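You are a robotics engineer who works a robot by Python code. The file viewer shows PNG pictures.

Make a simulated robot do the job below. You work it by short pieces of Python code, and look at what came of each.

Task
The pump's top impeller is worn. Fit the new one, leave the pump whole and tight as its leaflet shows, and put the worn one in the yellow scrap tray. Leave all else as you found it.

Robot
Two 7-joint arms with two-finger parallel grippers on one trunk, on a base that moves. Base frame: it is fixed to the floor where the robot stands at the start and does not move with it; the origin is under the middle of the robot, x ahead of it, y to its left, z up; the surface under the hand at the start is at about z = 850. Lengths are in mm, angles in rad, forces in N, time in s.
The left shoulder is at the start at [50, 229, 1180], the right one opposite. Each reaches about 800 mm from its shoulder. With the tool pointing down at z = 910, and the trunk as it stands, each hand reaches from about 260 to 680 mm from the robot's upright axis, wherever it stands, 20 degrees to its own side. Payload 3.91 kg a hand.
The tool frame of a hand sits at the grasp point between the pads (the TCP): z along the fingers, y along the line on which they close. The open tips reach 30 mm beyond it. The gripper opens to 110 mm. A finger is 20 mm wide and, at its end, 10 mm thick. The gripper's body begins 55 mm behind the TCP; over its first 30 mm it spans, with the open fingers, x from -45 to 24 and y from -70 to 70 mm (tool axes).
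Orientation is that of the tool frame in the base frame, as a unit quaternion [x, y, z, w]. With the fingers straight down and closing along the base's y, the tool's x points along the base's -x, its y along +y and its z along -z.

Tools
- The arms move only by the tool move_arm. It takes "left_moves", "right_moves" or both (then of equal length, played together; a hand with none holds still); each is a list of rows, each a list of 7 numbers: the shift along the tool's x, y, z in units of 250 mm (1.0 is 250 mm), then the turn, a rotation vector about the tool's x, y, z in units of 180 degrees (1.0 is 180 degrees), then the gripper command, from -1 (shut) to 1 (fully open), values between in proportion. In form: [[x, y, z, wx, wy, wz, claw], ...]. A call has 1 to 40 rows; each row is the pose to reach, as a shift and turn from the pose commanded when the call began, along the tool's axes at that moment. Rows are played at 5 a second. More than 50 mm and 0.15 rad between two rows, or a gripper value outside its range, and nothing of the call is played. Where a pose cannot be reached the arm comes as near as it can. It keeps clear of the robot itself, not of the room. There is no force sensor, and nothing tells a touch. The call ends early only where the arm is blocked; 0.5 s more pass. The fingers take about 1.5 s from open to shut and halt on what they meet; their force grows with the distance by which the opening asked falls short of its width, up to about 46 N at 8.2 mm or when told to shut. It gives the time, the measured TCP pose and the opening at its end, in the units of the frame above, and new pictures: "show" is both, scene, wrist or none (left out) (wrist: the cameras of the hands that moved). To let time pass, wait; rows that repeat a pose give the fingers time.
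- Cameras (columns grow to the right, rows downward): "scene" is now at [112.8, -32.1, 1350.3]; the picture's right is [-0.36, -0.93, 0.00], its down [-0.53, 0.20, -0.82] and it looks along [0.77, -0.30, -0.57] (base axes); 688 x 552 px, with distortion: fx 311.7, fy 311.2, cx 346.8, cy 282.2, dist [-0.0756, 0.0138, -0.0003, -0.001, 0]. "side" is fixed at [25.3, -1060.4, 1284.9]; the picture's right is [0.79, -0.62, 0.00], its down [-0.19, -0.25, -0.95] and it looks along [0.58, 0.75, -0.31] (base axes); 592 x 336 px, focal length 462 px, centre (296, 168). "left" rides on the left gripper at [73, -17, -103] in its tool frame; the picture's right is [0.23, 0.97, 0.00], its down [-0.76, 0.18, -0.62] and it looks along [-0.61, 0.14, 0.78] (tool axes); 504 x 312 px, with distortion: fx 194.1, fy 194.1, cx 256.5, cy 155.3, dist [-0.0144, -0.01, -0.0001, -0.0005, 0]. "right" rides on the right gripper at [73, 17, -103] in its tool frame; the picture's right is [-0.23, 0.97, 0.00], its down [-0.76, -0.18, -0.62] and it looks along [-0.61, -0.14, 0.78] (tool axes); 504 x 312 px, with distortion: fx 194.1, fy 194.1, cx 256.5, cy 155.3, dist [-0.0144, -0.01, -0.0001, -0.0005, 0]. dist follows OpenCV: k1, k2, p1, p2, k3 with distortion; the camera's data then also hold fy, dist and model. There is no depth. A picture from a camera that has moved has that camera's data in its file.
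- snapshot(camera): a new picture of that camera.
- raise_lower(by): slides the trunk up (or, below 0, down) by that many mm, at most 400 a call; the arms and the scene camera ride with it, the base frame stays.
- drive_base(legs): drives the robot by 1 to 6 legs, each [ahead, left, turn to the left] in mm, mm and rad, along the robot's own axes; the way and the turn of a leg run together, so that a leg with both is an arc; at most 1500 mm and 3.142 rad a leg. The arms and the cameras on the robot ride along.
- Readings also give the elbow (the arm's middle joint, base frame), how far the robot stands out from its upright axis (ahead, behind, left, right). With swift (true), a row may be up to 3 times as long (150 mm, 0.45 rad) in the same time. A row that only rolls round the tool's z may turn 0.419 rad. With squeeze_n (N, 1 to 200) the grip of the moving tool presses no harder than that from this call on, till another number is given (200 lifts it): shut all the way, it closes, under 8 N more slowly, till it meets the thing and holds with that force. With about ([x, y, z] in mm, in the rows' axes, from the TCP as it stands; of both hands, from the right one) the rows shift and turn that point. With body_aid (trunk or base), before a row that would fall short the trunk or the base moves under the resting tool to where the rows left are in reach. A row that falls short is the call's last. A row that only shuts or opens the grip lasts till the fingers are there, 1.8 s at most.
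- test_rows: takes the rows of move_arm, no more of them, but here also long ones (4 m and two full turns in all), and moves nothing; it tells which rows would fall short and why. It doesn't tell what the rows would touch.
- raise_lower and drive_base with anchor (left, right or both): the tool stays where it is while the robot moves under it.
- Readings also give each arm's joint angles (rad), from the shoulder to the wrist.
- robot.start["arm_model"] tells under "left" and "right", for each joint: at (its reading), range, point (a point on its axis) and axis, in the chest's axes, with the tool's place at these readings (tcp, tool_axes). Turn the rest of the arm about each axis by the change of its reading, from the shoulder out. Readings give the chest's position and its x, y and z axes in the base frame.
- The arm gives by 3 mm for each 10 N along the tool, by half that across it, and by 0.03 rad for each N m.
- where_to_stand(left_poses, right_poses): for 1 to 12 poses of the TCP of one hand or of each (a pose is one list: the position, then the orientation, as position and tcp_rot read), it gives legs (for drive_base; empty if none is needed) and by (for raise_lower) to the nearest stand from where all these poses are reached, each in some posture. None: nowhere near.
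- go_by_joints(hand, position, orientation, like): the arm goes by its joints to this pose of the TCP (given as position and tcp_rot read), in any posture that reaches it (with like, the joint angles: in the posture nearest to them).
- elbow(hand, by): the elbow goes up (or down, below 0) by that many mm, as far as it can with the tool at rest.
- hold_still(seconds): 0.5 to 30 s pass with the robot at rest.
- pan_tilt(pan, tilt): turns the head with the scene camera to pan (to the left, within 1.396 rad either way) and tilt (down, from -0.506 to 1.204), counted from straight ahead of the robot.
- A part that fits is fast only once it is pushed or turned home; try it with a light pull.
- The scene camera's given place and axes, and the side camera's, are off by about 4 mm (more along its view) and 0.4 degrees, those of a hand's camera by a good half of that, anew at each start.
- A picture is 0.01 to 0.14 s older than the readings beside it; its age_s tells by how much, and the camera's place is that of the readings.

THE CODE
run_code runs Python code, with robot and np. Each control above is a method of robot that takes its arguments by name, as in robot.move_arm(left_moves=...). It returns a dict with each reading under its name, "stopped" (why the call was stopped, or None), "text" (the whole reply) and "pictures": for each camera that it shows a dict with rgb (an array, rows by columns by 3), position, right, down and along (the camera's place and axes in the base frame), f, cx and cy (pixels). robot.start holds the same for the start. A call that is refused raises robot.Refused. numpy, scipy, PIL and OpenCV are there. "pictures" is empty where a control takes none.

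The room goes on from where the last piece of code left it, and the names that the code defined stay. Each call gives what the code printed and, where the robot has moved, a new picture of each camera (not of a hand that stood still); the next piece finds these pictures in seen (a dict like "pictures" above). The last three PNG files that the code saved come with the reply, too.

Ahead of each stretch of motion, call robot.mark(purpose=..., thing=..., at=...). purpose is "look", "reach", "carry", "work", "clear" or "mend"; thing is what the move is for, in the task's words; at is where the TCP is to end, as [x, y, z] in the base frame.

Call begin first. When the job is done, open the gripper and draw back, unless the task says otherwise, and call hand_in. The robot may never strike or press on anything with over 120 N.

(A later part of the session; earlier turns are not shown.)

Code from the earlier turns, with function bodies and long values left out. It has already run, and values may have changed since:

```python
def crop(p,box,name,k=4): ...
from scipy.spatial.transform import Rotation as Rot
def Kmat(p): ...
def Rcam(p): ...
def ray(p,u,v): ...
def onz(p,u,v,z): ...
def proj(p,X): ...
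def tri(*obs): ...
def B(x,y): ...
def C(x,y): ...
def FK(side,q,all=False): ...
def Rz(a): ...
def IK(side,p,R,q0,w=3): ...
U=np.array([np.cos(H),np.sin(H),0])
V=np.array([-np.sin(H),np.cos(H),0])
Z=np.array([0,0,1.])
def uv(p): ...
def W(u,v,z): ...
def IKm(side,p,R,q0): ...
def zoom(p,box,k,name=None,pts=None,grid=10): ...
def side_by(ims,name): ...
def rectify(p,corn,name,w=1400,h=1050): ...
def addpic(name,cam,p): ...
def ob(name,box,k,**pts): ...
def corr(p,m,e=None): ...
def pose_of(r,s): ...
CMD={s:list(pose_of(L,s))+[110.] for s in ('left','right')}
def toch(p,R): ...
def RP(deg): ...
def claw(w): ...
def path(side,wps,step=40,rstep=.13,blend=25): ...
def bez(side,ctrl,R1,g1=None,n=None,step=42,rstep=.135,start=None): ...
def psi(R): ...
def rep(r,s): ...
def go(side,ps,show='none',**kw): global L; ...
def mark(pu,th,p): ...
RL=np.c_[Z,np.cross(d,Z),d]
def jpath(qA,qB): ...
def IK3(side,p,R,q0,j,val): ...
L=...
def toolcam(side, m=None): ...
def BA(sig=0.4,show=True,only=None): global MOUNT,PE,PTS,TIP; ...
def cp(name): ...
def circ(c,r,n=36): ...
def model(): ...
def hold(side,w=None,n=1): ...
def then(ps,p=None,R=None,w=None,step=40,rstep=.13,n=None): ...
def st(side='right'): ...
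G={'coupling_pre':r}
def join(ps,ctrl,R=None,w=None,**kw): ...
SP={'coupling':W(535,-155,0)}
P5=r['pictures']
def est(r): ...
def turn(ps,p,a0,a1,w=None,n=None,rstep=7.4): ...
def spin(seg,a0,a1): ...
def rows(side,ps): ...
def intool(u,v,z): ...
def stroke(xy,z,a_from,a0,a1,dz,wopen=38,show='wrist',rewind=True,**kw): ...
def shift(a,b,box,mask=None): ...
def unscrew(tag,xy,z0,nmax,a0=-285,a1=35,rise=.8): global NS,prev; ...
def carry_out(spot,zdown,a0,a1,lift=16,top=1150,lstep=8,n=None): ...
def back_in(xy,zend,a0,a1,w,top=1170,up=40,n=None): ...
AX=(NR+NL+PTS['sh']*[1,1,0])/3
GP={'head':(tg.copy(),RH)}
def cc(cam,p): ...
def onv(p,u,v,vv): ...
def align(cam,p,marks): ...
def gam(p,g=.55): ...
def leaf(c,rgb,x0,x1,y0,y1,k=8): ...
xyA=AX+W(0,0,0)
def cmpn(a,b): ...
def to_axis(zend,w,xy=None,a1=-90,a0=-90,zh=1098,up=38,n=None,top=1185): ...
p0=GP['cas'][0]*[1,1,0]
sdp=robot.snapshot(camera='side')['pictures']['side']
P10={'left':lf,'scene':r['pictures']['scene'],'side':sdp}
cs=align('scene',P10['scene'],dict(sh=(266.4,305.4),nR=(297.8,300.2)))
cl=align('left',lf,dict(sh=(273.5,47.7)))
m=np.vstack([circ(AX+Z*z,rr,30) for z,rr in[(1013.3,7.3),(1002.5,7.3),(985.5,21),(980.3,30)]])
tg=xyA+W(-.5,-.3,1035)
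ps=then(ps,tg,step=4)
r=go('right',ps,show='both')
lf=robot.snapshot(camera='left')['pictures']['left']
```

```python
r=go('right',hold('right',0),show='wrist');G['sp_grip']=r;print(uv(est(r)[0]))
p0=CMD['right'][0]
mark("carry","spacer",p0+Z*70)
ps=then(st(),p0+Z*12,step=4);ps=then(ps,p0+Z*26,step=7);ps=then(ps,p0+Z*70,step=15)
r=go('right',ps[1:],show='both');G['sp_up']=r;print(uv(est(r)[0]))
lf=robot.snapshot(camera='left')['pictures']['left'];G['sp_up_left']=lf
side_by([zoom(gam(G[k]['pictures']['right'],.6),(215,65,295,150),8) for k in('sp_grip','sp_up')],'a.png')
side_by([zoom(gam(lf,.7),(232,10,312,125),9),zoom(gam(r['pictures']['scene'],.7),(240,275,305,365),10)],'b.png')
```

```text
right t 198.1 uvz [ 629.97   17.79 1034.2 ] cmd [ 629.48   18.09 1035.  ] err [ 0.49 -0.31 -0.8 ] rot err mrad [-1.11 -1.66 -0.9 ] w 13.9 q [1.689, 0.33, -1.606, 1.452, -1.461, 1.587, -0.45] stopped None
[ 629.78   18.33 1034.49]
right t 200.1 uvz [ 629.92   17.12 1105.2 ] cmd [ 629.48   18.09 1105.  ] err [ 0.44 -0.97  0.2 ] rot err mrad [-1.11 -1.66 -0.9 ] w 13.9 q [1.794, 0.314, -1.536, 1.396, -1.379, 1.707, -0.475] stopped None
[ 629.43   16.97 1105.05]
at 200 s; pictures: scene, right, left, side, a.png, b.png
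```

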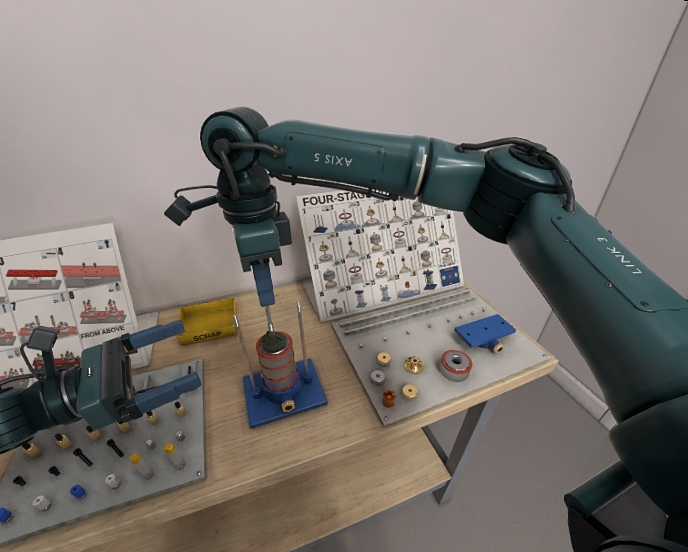

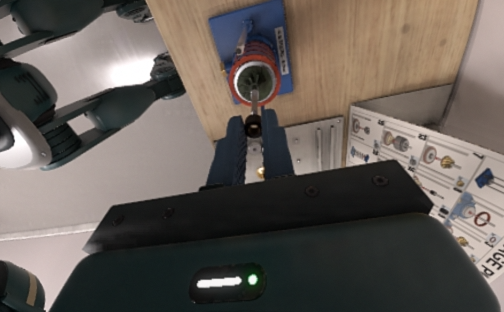

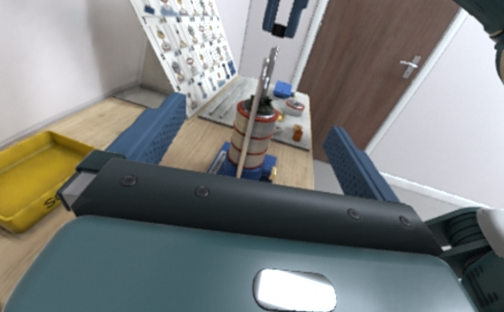

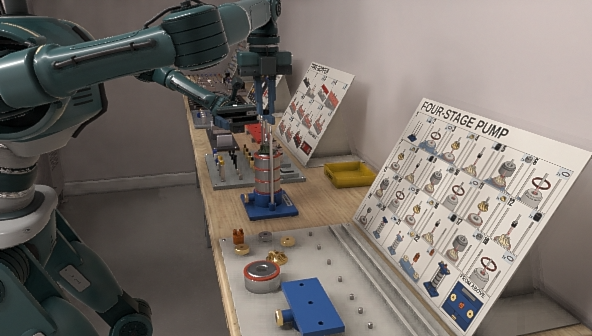

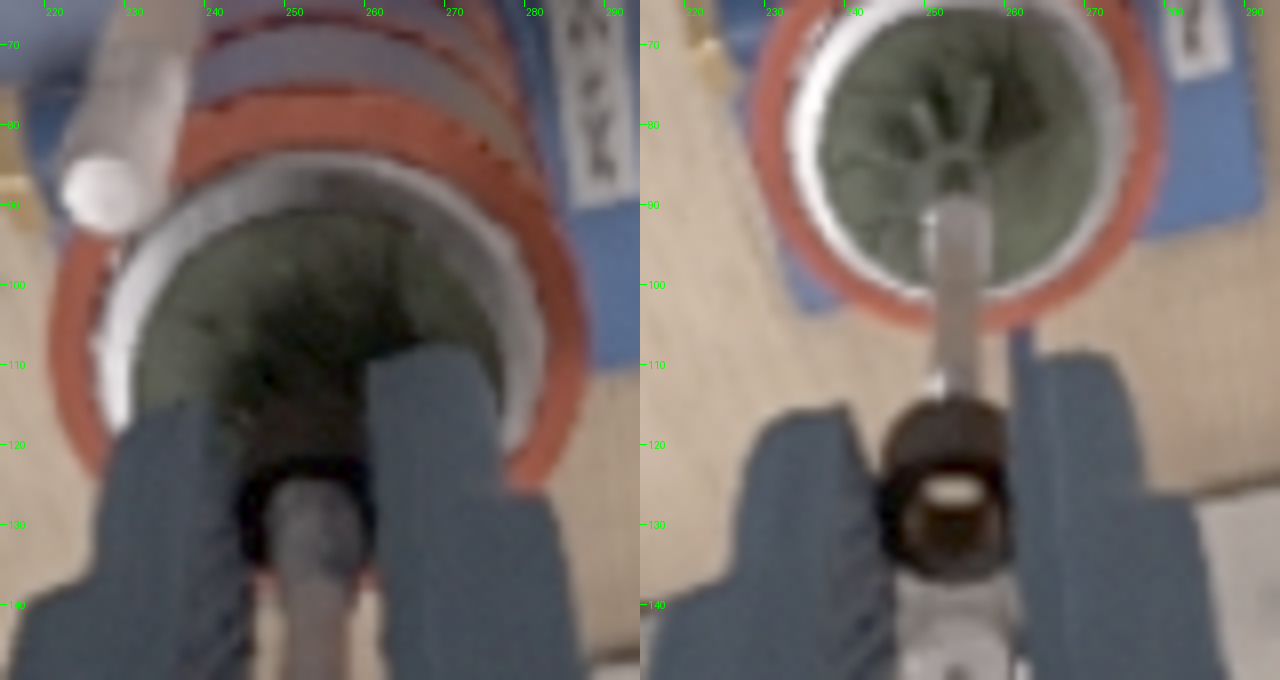

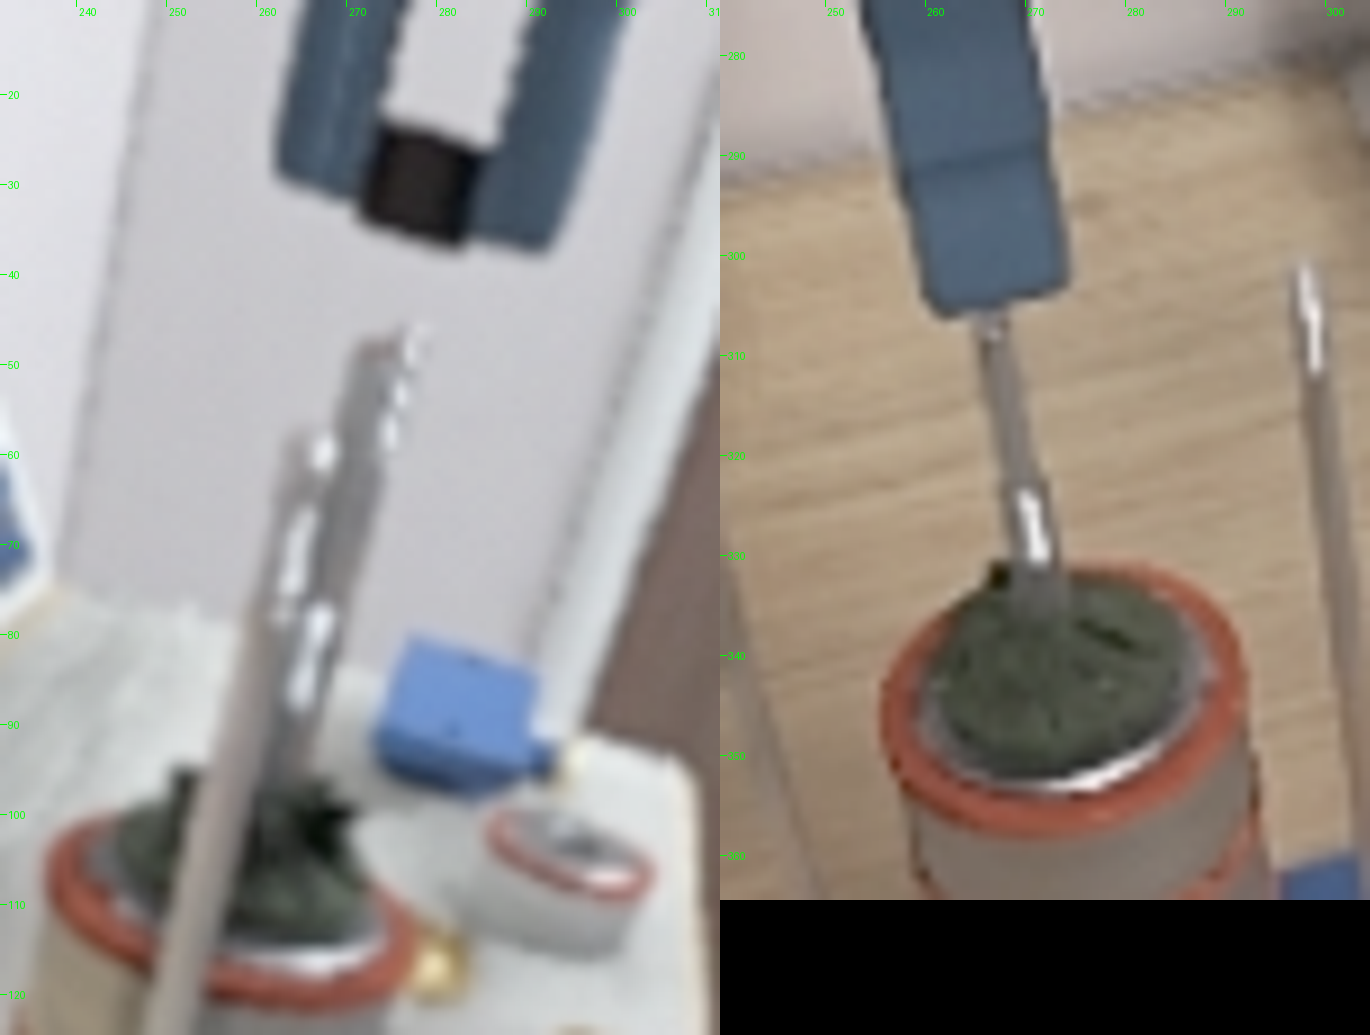

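```python
SP['sp']=W(532,-243,0);p0=CMD['right'][0]*[1,1,0]
def out_path(spot,zd,ps=None,top=1100):
    ps=st() if ps is None else ps;p0=ps[-1][0]*[1,1,0]
    ps=join(ps,[p0+Z*1132,p0*.5+spot*.5+Z*1145,spot+Z*top,spot+Z*(zd+32)],step=44)
    for z in(12,4,0): ps=then(ps,spot+Z*(zd+z),n=1)
    return ps[1:]
ps=out_path(SP['sp'],888.3)
print([np.round(uv(x[0])).tolist() for x in ps])
mark("carry","spacer",ps[-1][0])
r=go('right',ps,show='wrist');G['sp_down']=r;print(uv(est(r)[0]))
sdp=robot.snapshot(camera='side')['pictures']['side']
side_by([zoom(gam(r['pictures']['right'],.7),(200,50,380,175),6),zoom(sdp,(225,235,285,290),10)],'a.png')
```

```text
[[618.0, -14.0, 1123.0], [603.0, -52.0, 1125.0], [589.0, -89.0, 1120.0], [576.0, -126.0, 1109.0], [563.0, -160.0, 1092.0], [552.0, -190.0, 1068.0], [543.0, -215.0, 1036.0], [536.0, -231.0, 1000.0], [533.0, -240.0, 961.0], [532.0, -243.0, 920.0], [532.0, -243.0, 900.0], [532.0, -243.0, 892.0], [532.0, -243.0, 888.0]]
right t 203.0 uvz [ 532.91 -242.4   889.6 ] cmd [ 532.  -243.   888.3] err [0.91 0.6  1.3 ] rot err mrad [-2.22 -3.33 -0.9 ] w 13.9 q [1.461, 1.175, -1.768, 1.965, -1.731, 1.311, -0.757] stopped None
[ 532.53 -242.45  890.12]
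at 203 s; pictures: scene, right, left, side, a.png
```

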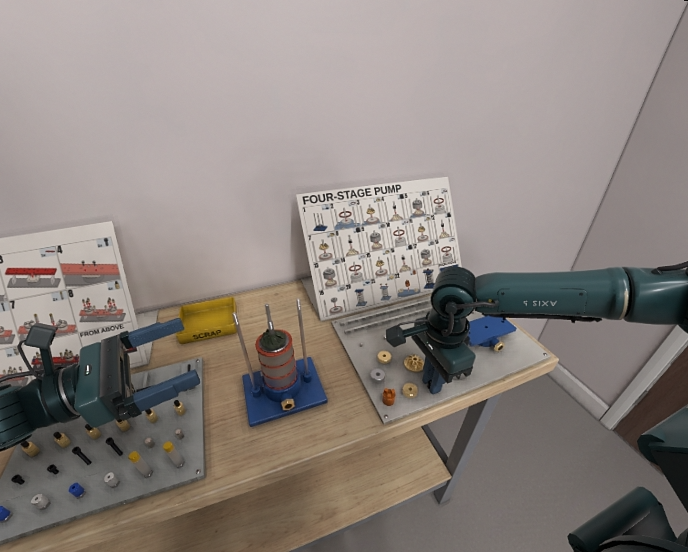

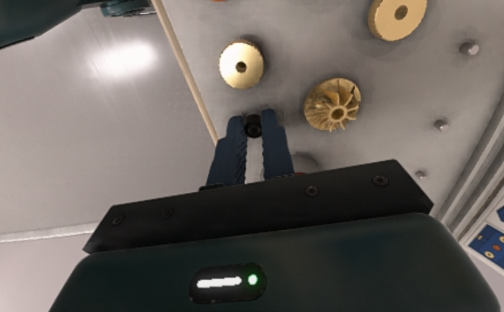

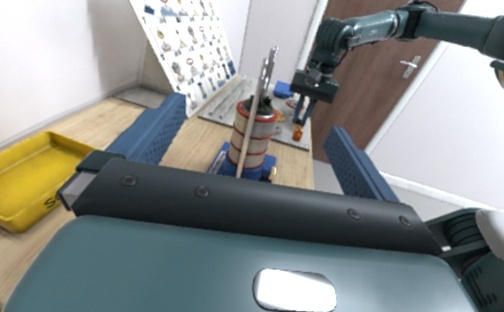

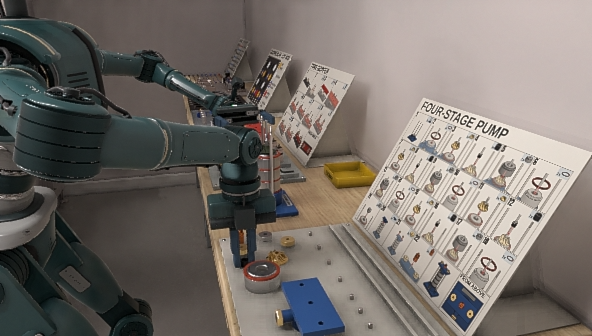

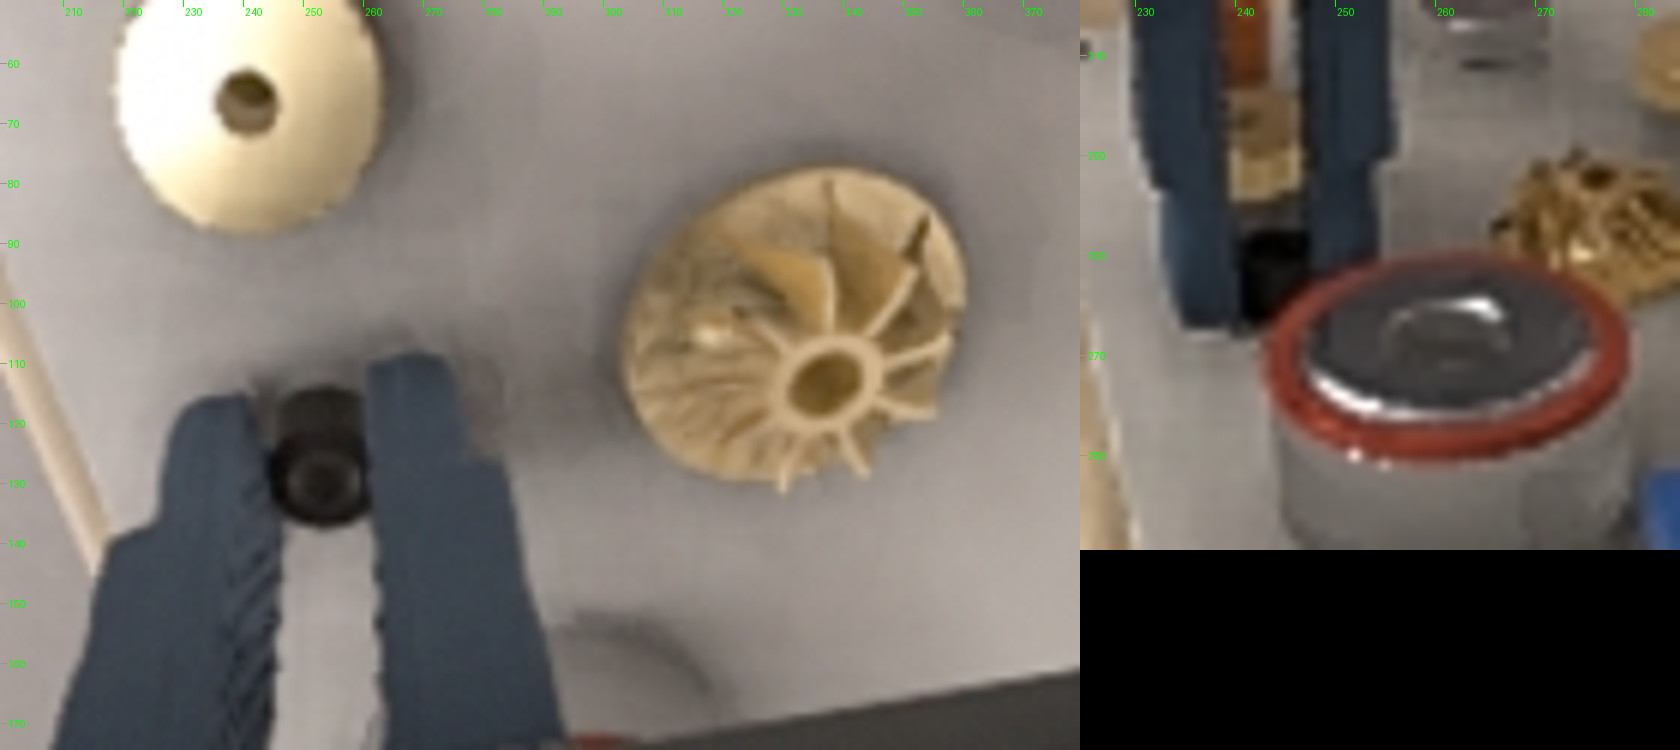

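```python
ks=[k for k in G if isinstance(G[k],dict) and 'left_position' in G[k]]
pl=np.array([uv(pose_of(G[k],'left')[0]) for k in ks]);print(pl.mean(0),pl.std(0),pl[-8:].mean(0))
Rl=Rot.from_matrix([pose_of(G[k],'left')[1] for k in ks]).mean().as_matrix();print(uv(Rot.from_matrix(Rl@RL.T).as_rotvec())*1000)
CMD['left']=[W(*pl.mean(0)),Rl,110.]
addpic('right9','right',G['sp_down']['pictures']['right']);ob('right9',(200,50),6,imp=(826,384))
addpic('right10','right',G['nR_down']['pictures']['right']);ob('right10',(295,122),8,imp=(1060-760,322))
BA(only=['imp','sh','nL','nR'])
dL=RL[:,2];pgL=AX-20*dL+Z*998.5
psL=bez('left',[pgL-45*dL+Z*3,pgL],RL,56,n=7)
print(robot.test_rows(left_moves=rows('left',psL+then([psL[-1]],pgL+Z*82,step=40)[1:]))['text'])
# tray
tr={}
for nm,(a,b) in dict(FL=((cp('scene1'),176.5,335.5),None),).items(): pass
c=cc('right',G['sn_up']['pictures']['right']);zoom(G['sn_up']['pictures']['right'],(330,65,440,165),9,'a.png')
zoom(P10['scene'],(130,280,250,390),9,'b.png')
```

```text
[ 610.3   165.72 1026.35] [0.61 0.48 0.62] [ 610.59  165.61 1026.46]
[-2.53 -0.49 -2.64]
imp [ 591.44 -239.96  876.39] [0.37 0.59 0.91]
nL [ 630.11   66.24 1056.5 ] [0.28 0.33 0.58]
nR [ 629.82  -29.29 1056.57] [0.3  0.33 0.61]
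sh [ 630.12   18.32 1060.82] [0.3  0.34 0.64]
scene [-1.01 -0.9   0.43] [ 0.29 -0.48  3.15]
side [-0.83  2.32  3.12] [-1.58 -1.41  1.82]
left [-1.73  2.71  0.08] [-0.5  -1.17  3.37]
right [ 1.6   1.09 -2.5 ] [-2.92  3.84 -0.04]
rms px 0.2980151173880603 tip [-1.07  1.12 -0.49] [-0.14 -0.2  -0.33  0.45  0.25 -0.28  0.42 -0.2 ]
every row is in reach
at 203 s; pictures: scene, side, a.png, b.png
```

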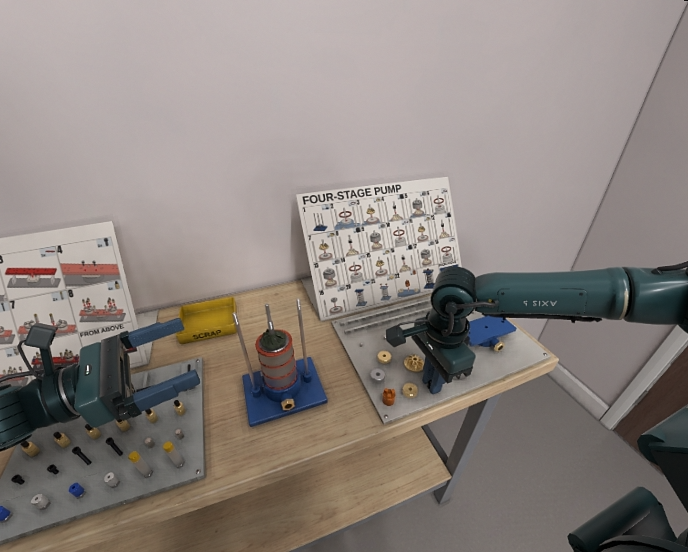

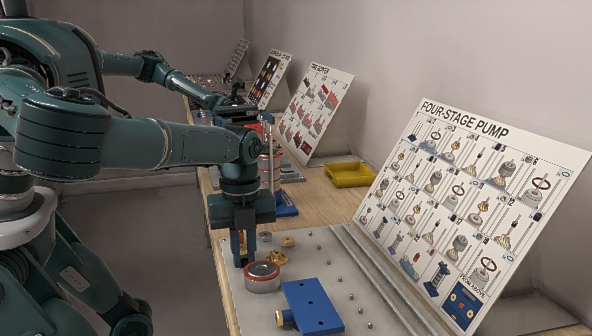

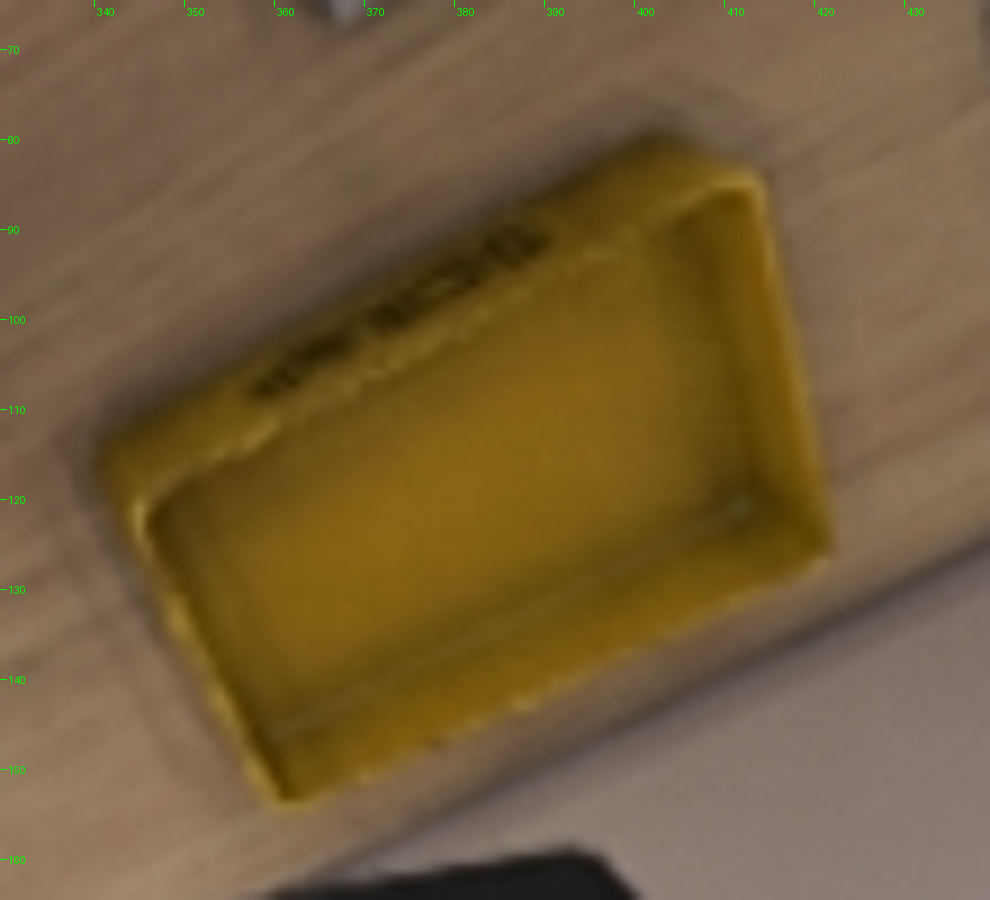

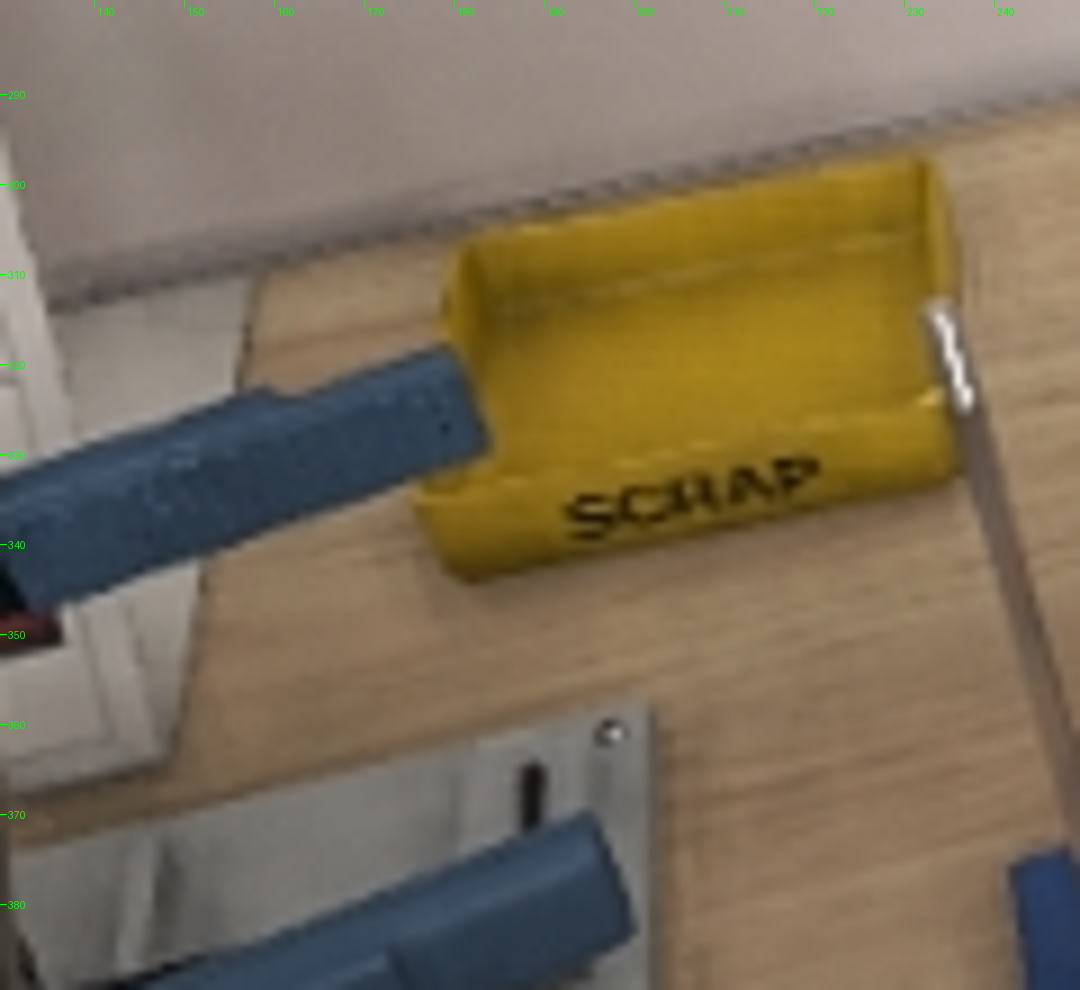

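```python
cs=align('scene',P10['scene'],dict(sh=(266.4,305.4),nR=(297.8,300.2)))
def Rr(x,y): return (c,330+x/9-.5,65+y/9-.5)
def Ss(x,y): return (cs,130+x/9-.5,280+y/9-.5)
TR={}
for nm,o in dict(FL=(Rr(760,178),Ss(413,493),(cp('side0'),*C(625,382)[1:])),FR=(Rr(135,512),Ss(958,392),(cp('side0'),*C(700,484)[1:])),BL=(Rr(835,553),Ss(463,240),(cp('side0'),*C(838,368)[1:])),BR=(Rr(282,810),Ss(930,155)),FLb=(Rr(660,133),Ss(462,582))).items():
    X,e=tri(*o);TR[nm]=uv(X);print(nm,uv(X),e)
print('kit corner',uv(onz(cs,*Ss(648,703)[1:],858)),'leaflet foot',uv(onz(cs,*Ss(165,755)[1:],853)),uv(onz(cs,*Ss(262,268)[1:],852)))
def RLt(az,pit):
    h=np.cos(np.radians(az))*U+np.sin(np.radians(az))*V;d=h*np.cos(np.radians(pit))-Z*np.sin(np.radians(pit));x=h*np.sin(np.radians(pit))+Z*np.cos(np.radians(pit))
    return np.c_[x,np.cross(d,x),d]
for pit in(40,50):
  tg=W(862,155,892);Rt=RLt(-12,pit)
  ps=bez('left',[W(720,170,1060),tg+Z*70,tg],Rt)
  print(pit,robot.test_rows(left_moves=rows('left',ps))['text'],IKm('left',*toch(tg,Rt),L['left_joint angles']))
```

```text
FL [833.47 211.86 882.58] [1.34, 1.22, 0.41]
FR [826.94  84.61 878.41] [2.58, 3.14, 2.83]
BL [938.22 206.13 881.26] [2.43, 1.59, 1.16]
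BR [919.15  80.61 890.05] [0.81, 0.81]
FLb [828.39 208.06 857.48] [0.91, 0.91]
kit corner [769.25 163.27 858.  ] leaflet foot [797.25 273.63 853.  ] [989.82 270.58 852.  ]
40 every row is in reach (array([ 1.36,  0.22, -1.8 ,  0.86,  0.87, -0.53, -2.18]), np.float64(0.00140991022537012), np.float64(0.6164911565228747))
50 every row is in reach (array([ 1.33,  0.14, -1.59,  0.69,  1.11, -0.72, -2.59]), np.float64(0.007397391716192725), np.float64(0.5406653817017966))
at 203 s; pictures: scene, side
```

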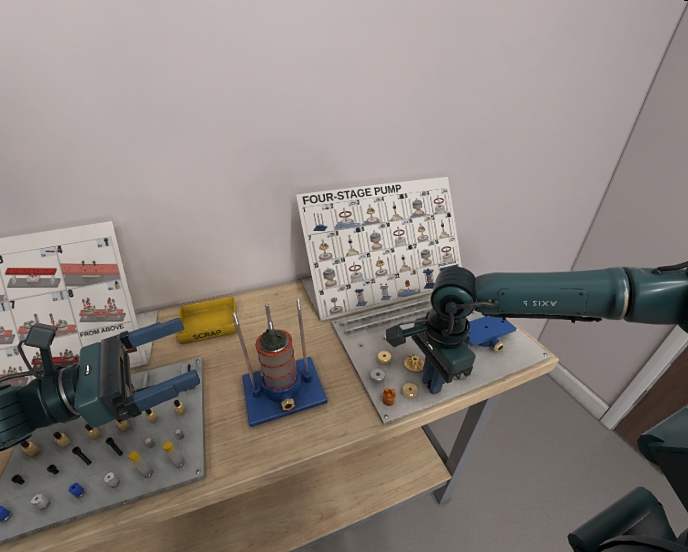

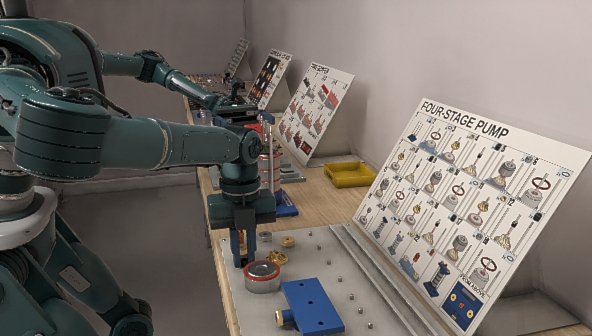

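```python
def go2(psl,psr,show='none',**kw):
    global L
    n=max(len(psl),len(psr));psl=psl+[psl[-1]]*(n-len(psl));psr=psr+[psr[-1]]*(n-len(psr))
    r=robot.move_arm(left_moves=rows('left',psl),right_moves=rows('right',psr),show=show,**kw);L=r
    for s,ps in(('left',psl),('right',psr)):
        CMD[s]=[ps[-1][0].copy(),ps[-1][1].copy(),ps[-1][2]];rep(r,s)
    if r['stopped']: print(r['text']);raise RuntimeError('stopped')
    return r
mark("clear","spacer",CMD['right'][0]+Z*30)
r=go('right',hold('right',26),show='wrist');G['sp_rel']=r;print(uv(est(r)[0]))
side_by([zoom(gam(G[k]['pictures']['right'],.7),(220,90,290,160),8) for k in('sp_down','sp_rel')],'a.png')
xyI=PTS['imp']*[1,1,0]-1.0*U;p0=CMD['right'][0]
psr=then(st(),p0+Z*20,step=10)[1:];psr=join(psr,[p0+Z*45,xyI+Z*940,xyI+Z*912],None,56,n=6)
psl=bez('left',[pgL-45*dL+Z*3,pgL-8*dL],RL,56,n=6);psl=then(psl,pgL,n=2)
mark("reach","worn impeller",pgL)
r=go2(psl,psr,show='both');G['w_pre']=r;print(uv(est(r)[0]))
sdp=robot.snapshot(camera='side')['pictures']['side']
side_by([zoom(gam(r['pictures']['left'],.6),(190,70,320,185),7),zoom(gam(r['pictures']['scene'],.7),(235,310,305,380),10)],'b.png')
side_by([zoom(r['pictures']['right'],(200,70,310,160),7),zoom(gam(sdp,.7),(240,130,295,180),14)],'c.png')
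```

```text
right t 203.6 uvz [ 534.57 -241.7   889.5 ] cmd [ 532.  -243.   888.3] err [2.57 1.3  1.2 ] rot err mrad [-1.11 -8.87 -2.01] w 25.8 q [1.457, 1.173, -1.77, 1.963, -1.737, 1.306, -0.756] stopped None
[ 534.26 -241.94  888.75]
left t 205.7 uvz [626.68  37.87 997.9 ] cmd [625.98  37.99 998.5 ] err [ 0.71 -0.12 -0.6 ] rot err mrad [-3.82 -1.18 -0.68] w 56.4 q [1.203, 0.63, -1.646, 1.62, 0.361, 0.419, -2.297] stopped None
right t 205.7 uvz [ 589.7  -239.85  913.3 ] cmd [ 590.44 -239.96  912.  ] err [-0.74  0.12  1.3 ] rot err mrad [ 0.56 -2.77 -3.67] w 55.5 q [1.489, 1.044, -1.702, 1.752, -1.649, 1.377, -0.853] stopped None
[ 589.33 -239.54  914.02]
at 206 s; pictures: scene, right, left, side, a.png, b.png, c.png
```

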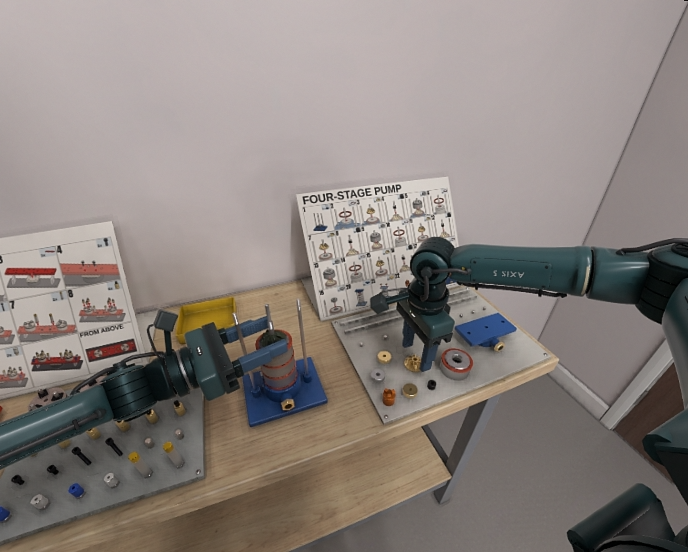

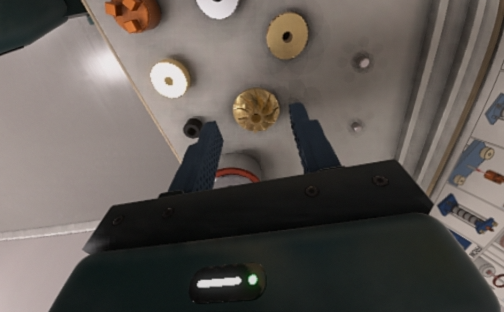

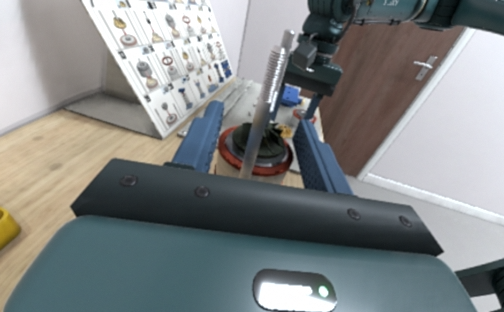

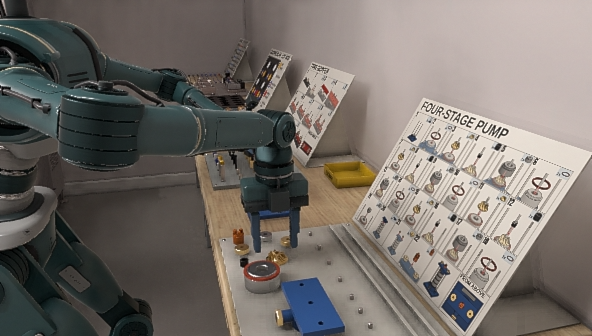

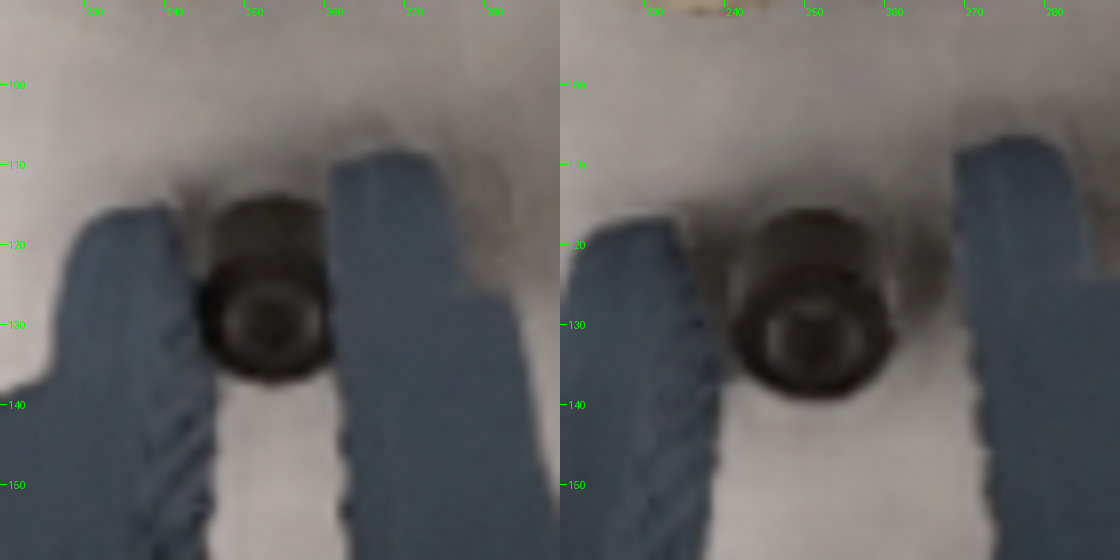

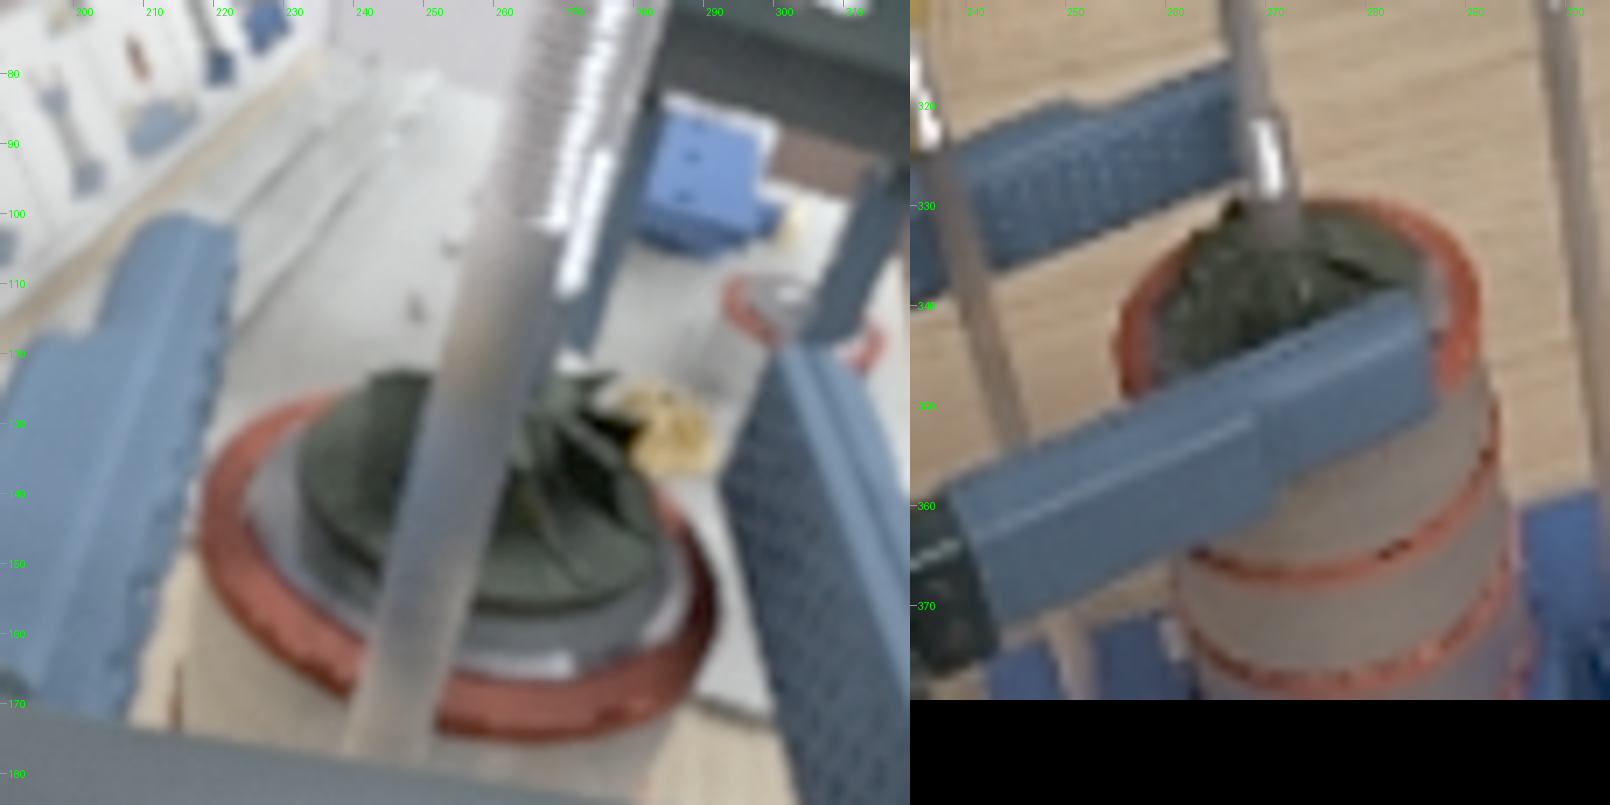

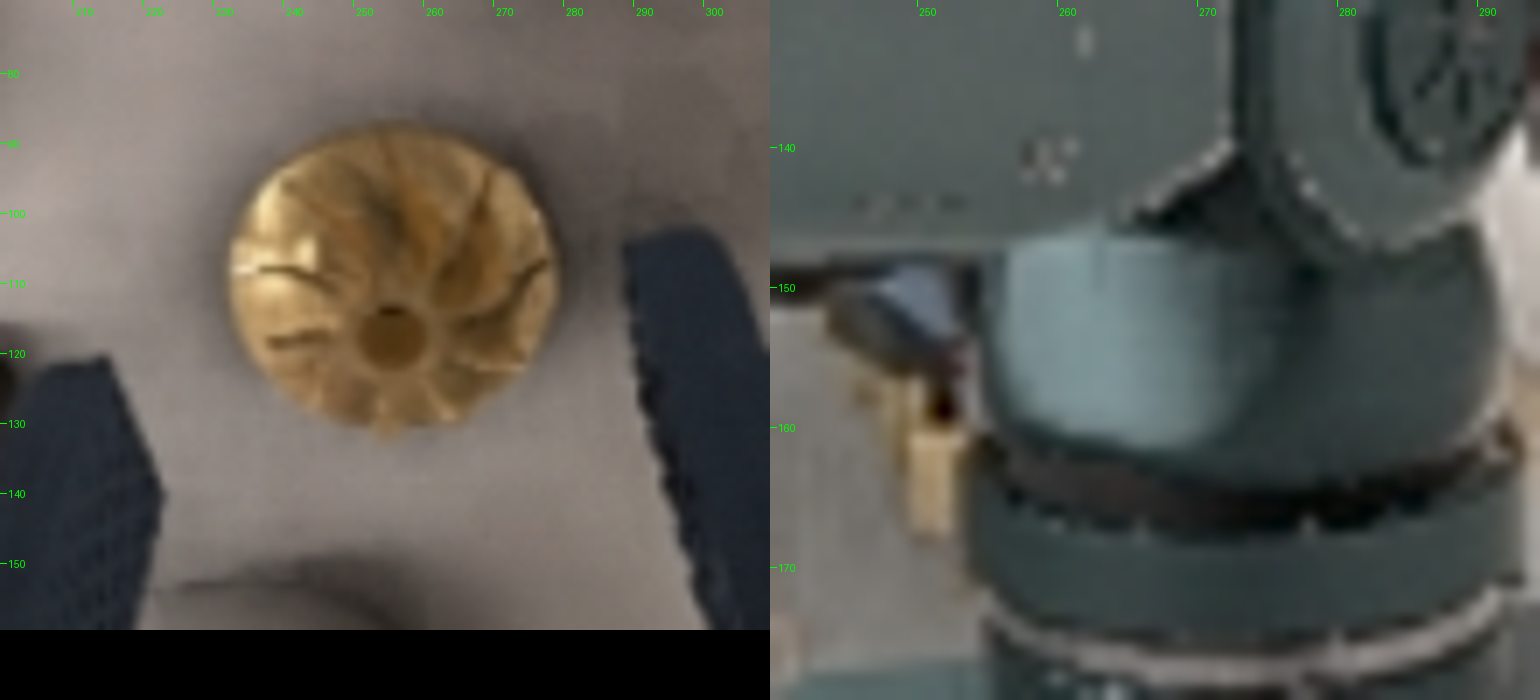

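```python
pw=G['w_pre']['pictures']['left']
zoom(gam(pw,.55),(210,112,300,182),16,'a.png')
zoom(pw,(255,20,310,115),10,'c.png')
cw=cc('left',pw)
m=np.vstack([circ(AX+Z*z,rr,48) for z,rr in[(987.5,20.5),(984,24),(980.3,30)]]+[PTS['sh'],PTS['nL']])
zoom(gam(pw,.55),(210,112,300,182),16,'b.png',pts=proj(cw,m))
print(proj(cw,[PTS['sh'],PTS['nL'],PTS['nR']]))
```

```text
[[288.87  28.24]
 [277.37  48.4 ]
 [291.03  31.89]]
at 206 s; pictures: a.png, c.png, b.png
```

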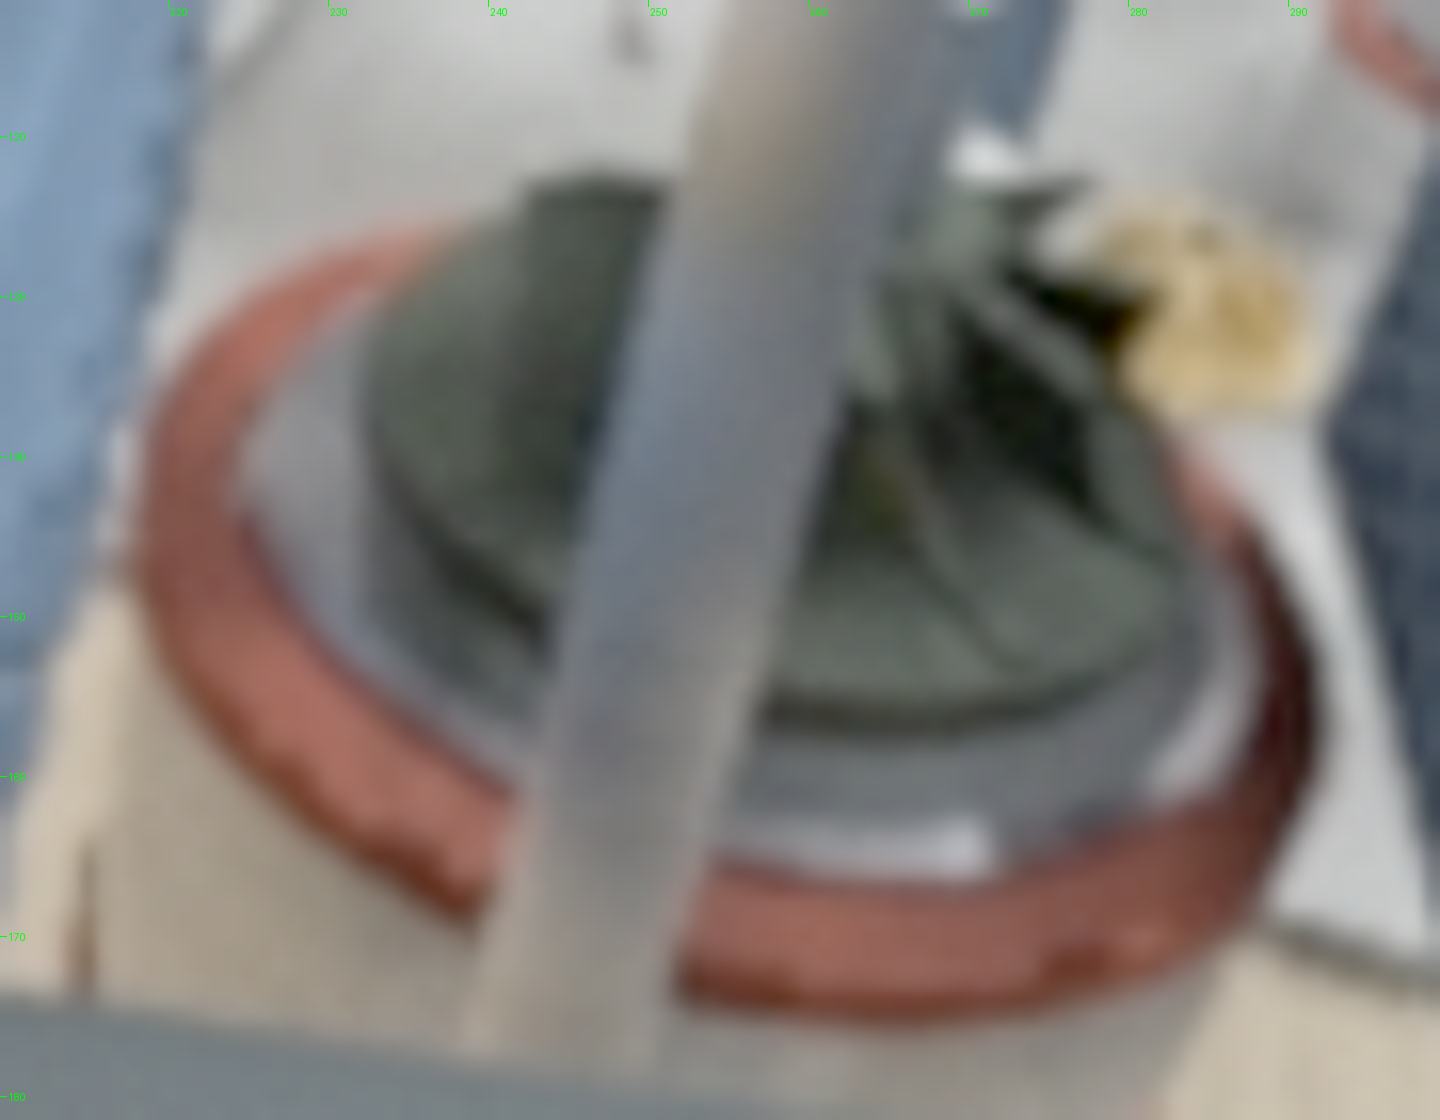

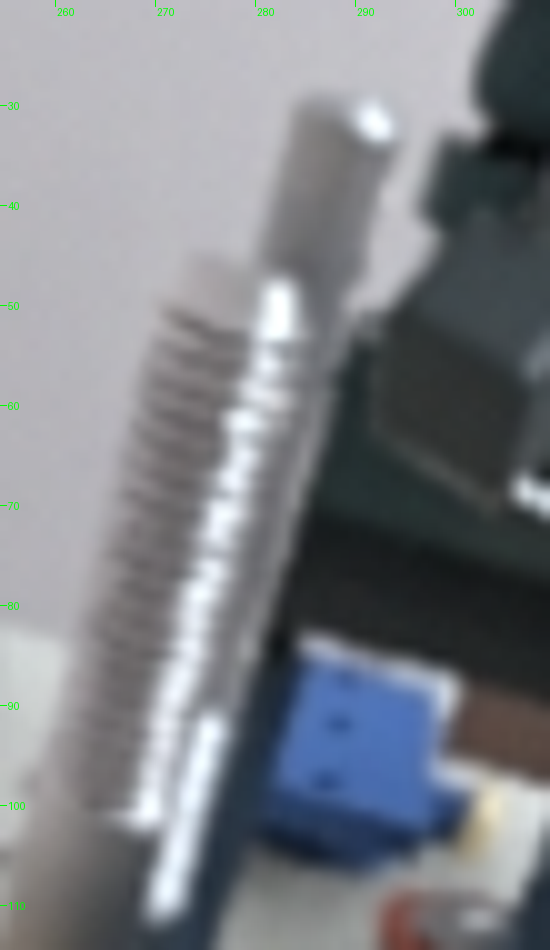

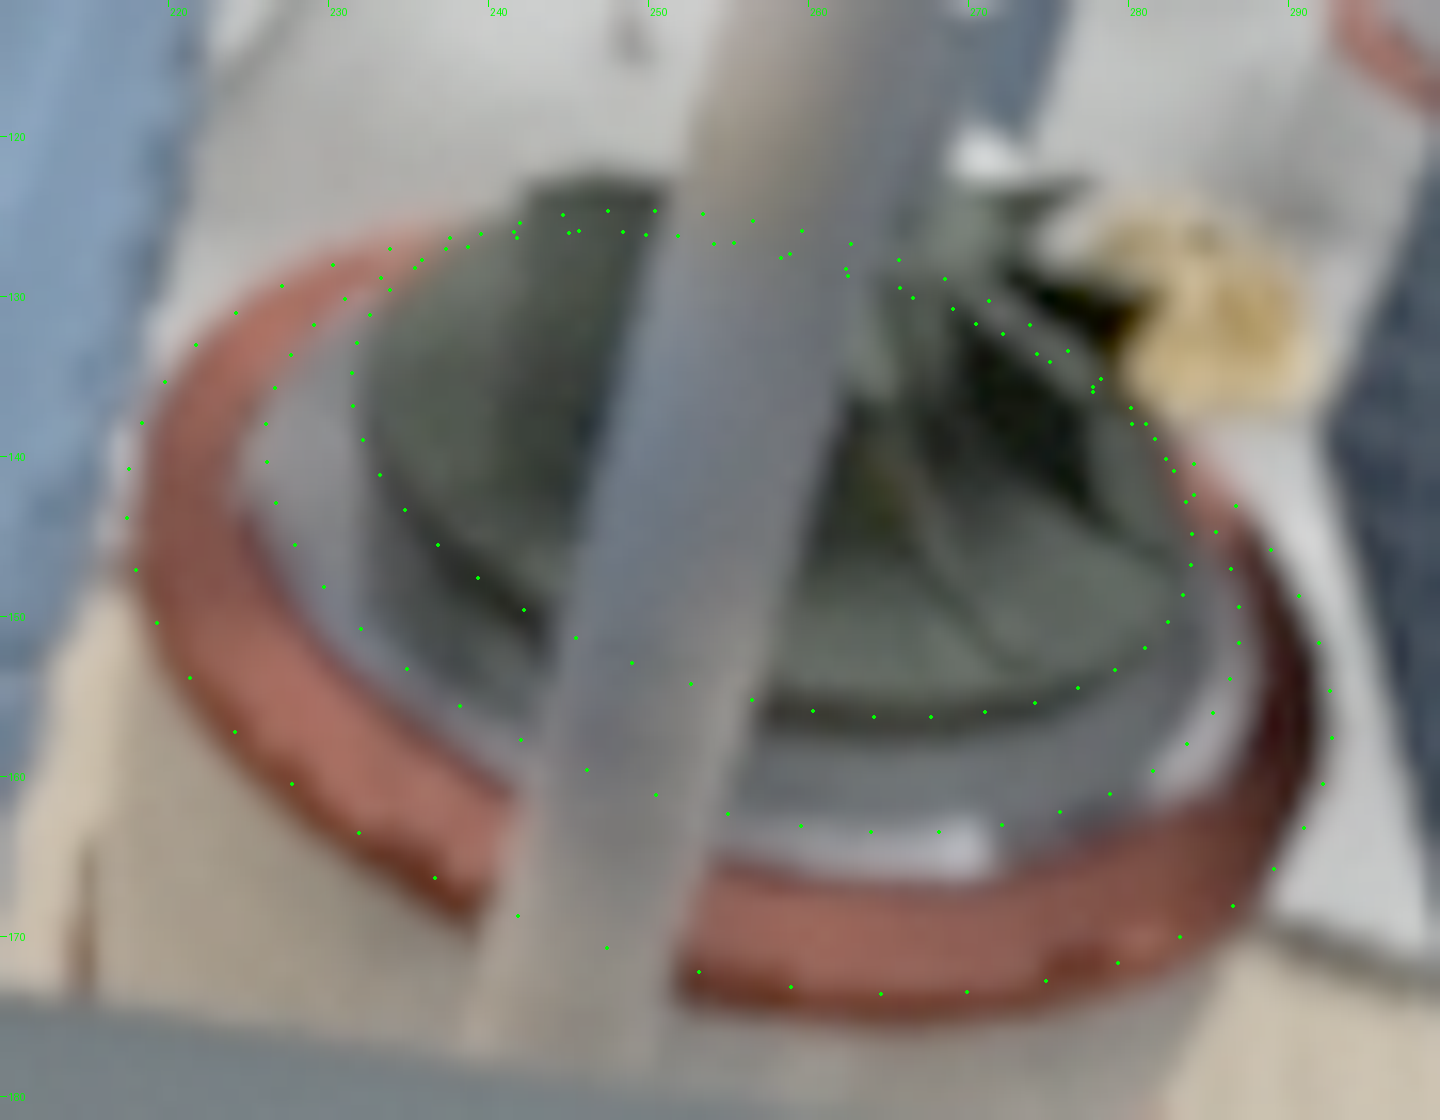

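```python
tg=pgL*[1,1,0]+Z*994.0-.4*U
ps=then(st('left'),tg+Z*2,w=47,n=2);ps=then(ps,tg,n=2)
r=go('left',ps[1:],show='wrist');G['w_pre2']=r
r=go('left',hold('left',0),show='both',squeeze_n=30);G['w_grip']=r
side_by([zoom(gam(G[k]['pictures']['left'],.6),(205,95,310,185),7) for k in('w_pre2','w_grip')],'a.png')
zoom(gam(r['pictures']['scene'],.7),(235,310,305,380),10,'b.png')
```

```text
left t 206.6 uvz [626.55  39.22 993.4 ] cmd [625.58  37.99 994.  ] err [ 0.98  1.24 -0.6 ] rot err mrad [-6.4  -3.01 -1.58] w 47.4 q [1.194, 0.63, -1.642, 1.616, 0.358, 0.424, -2.302] stopped None
left t 207.5 uvz [625.35  37.42 996.4 ] cmd [625.58  37.99 994.  ] err [-0.22 -0.56  2.4 ] rot err mrad [-0.59  1.91 -6.65] w 38.5 q [1.199, 0.63, -1.648, 1.62, 0.356, 0.421, -2.293] stopped None
at 208 s; pictures: scene, left, side, a.png, b.png
```

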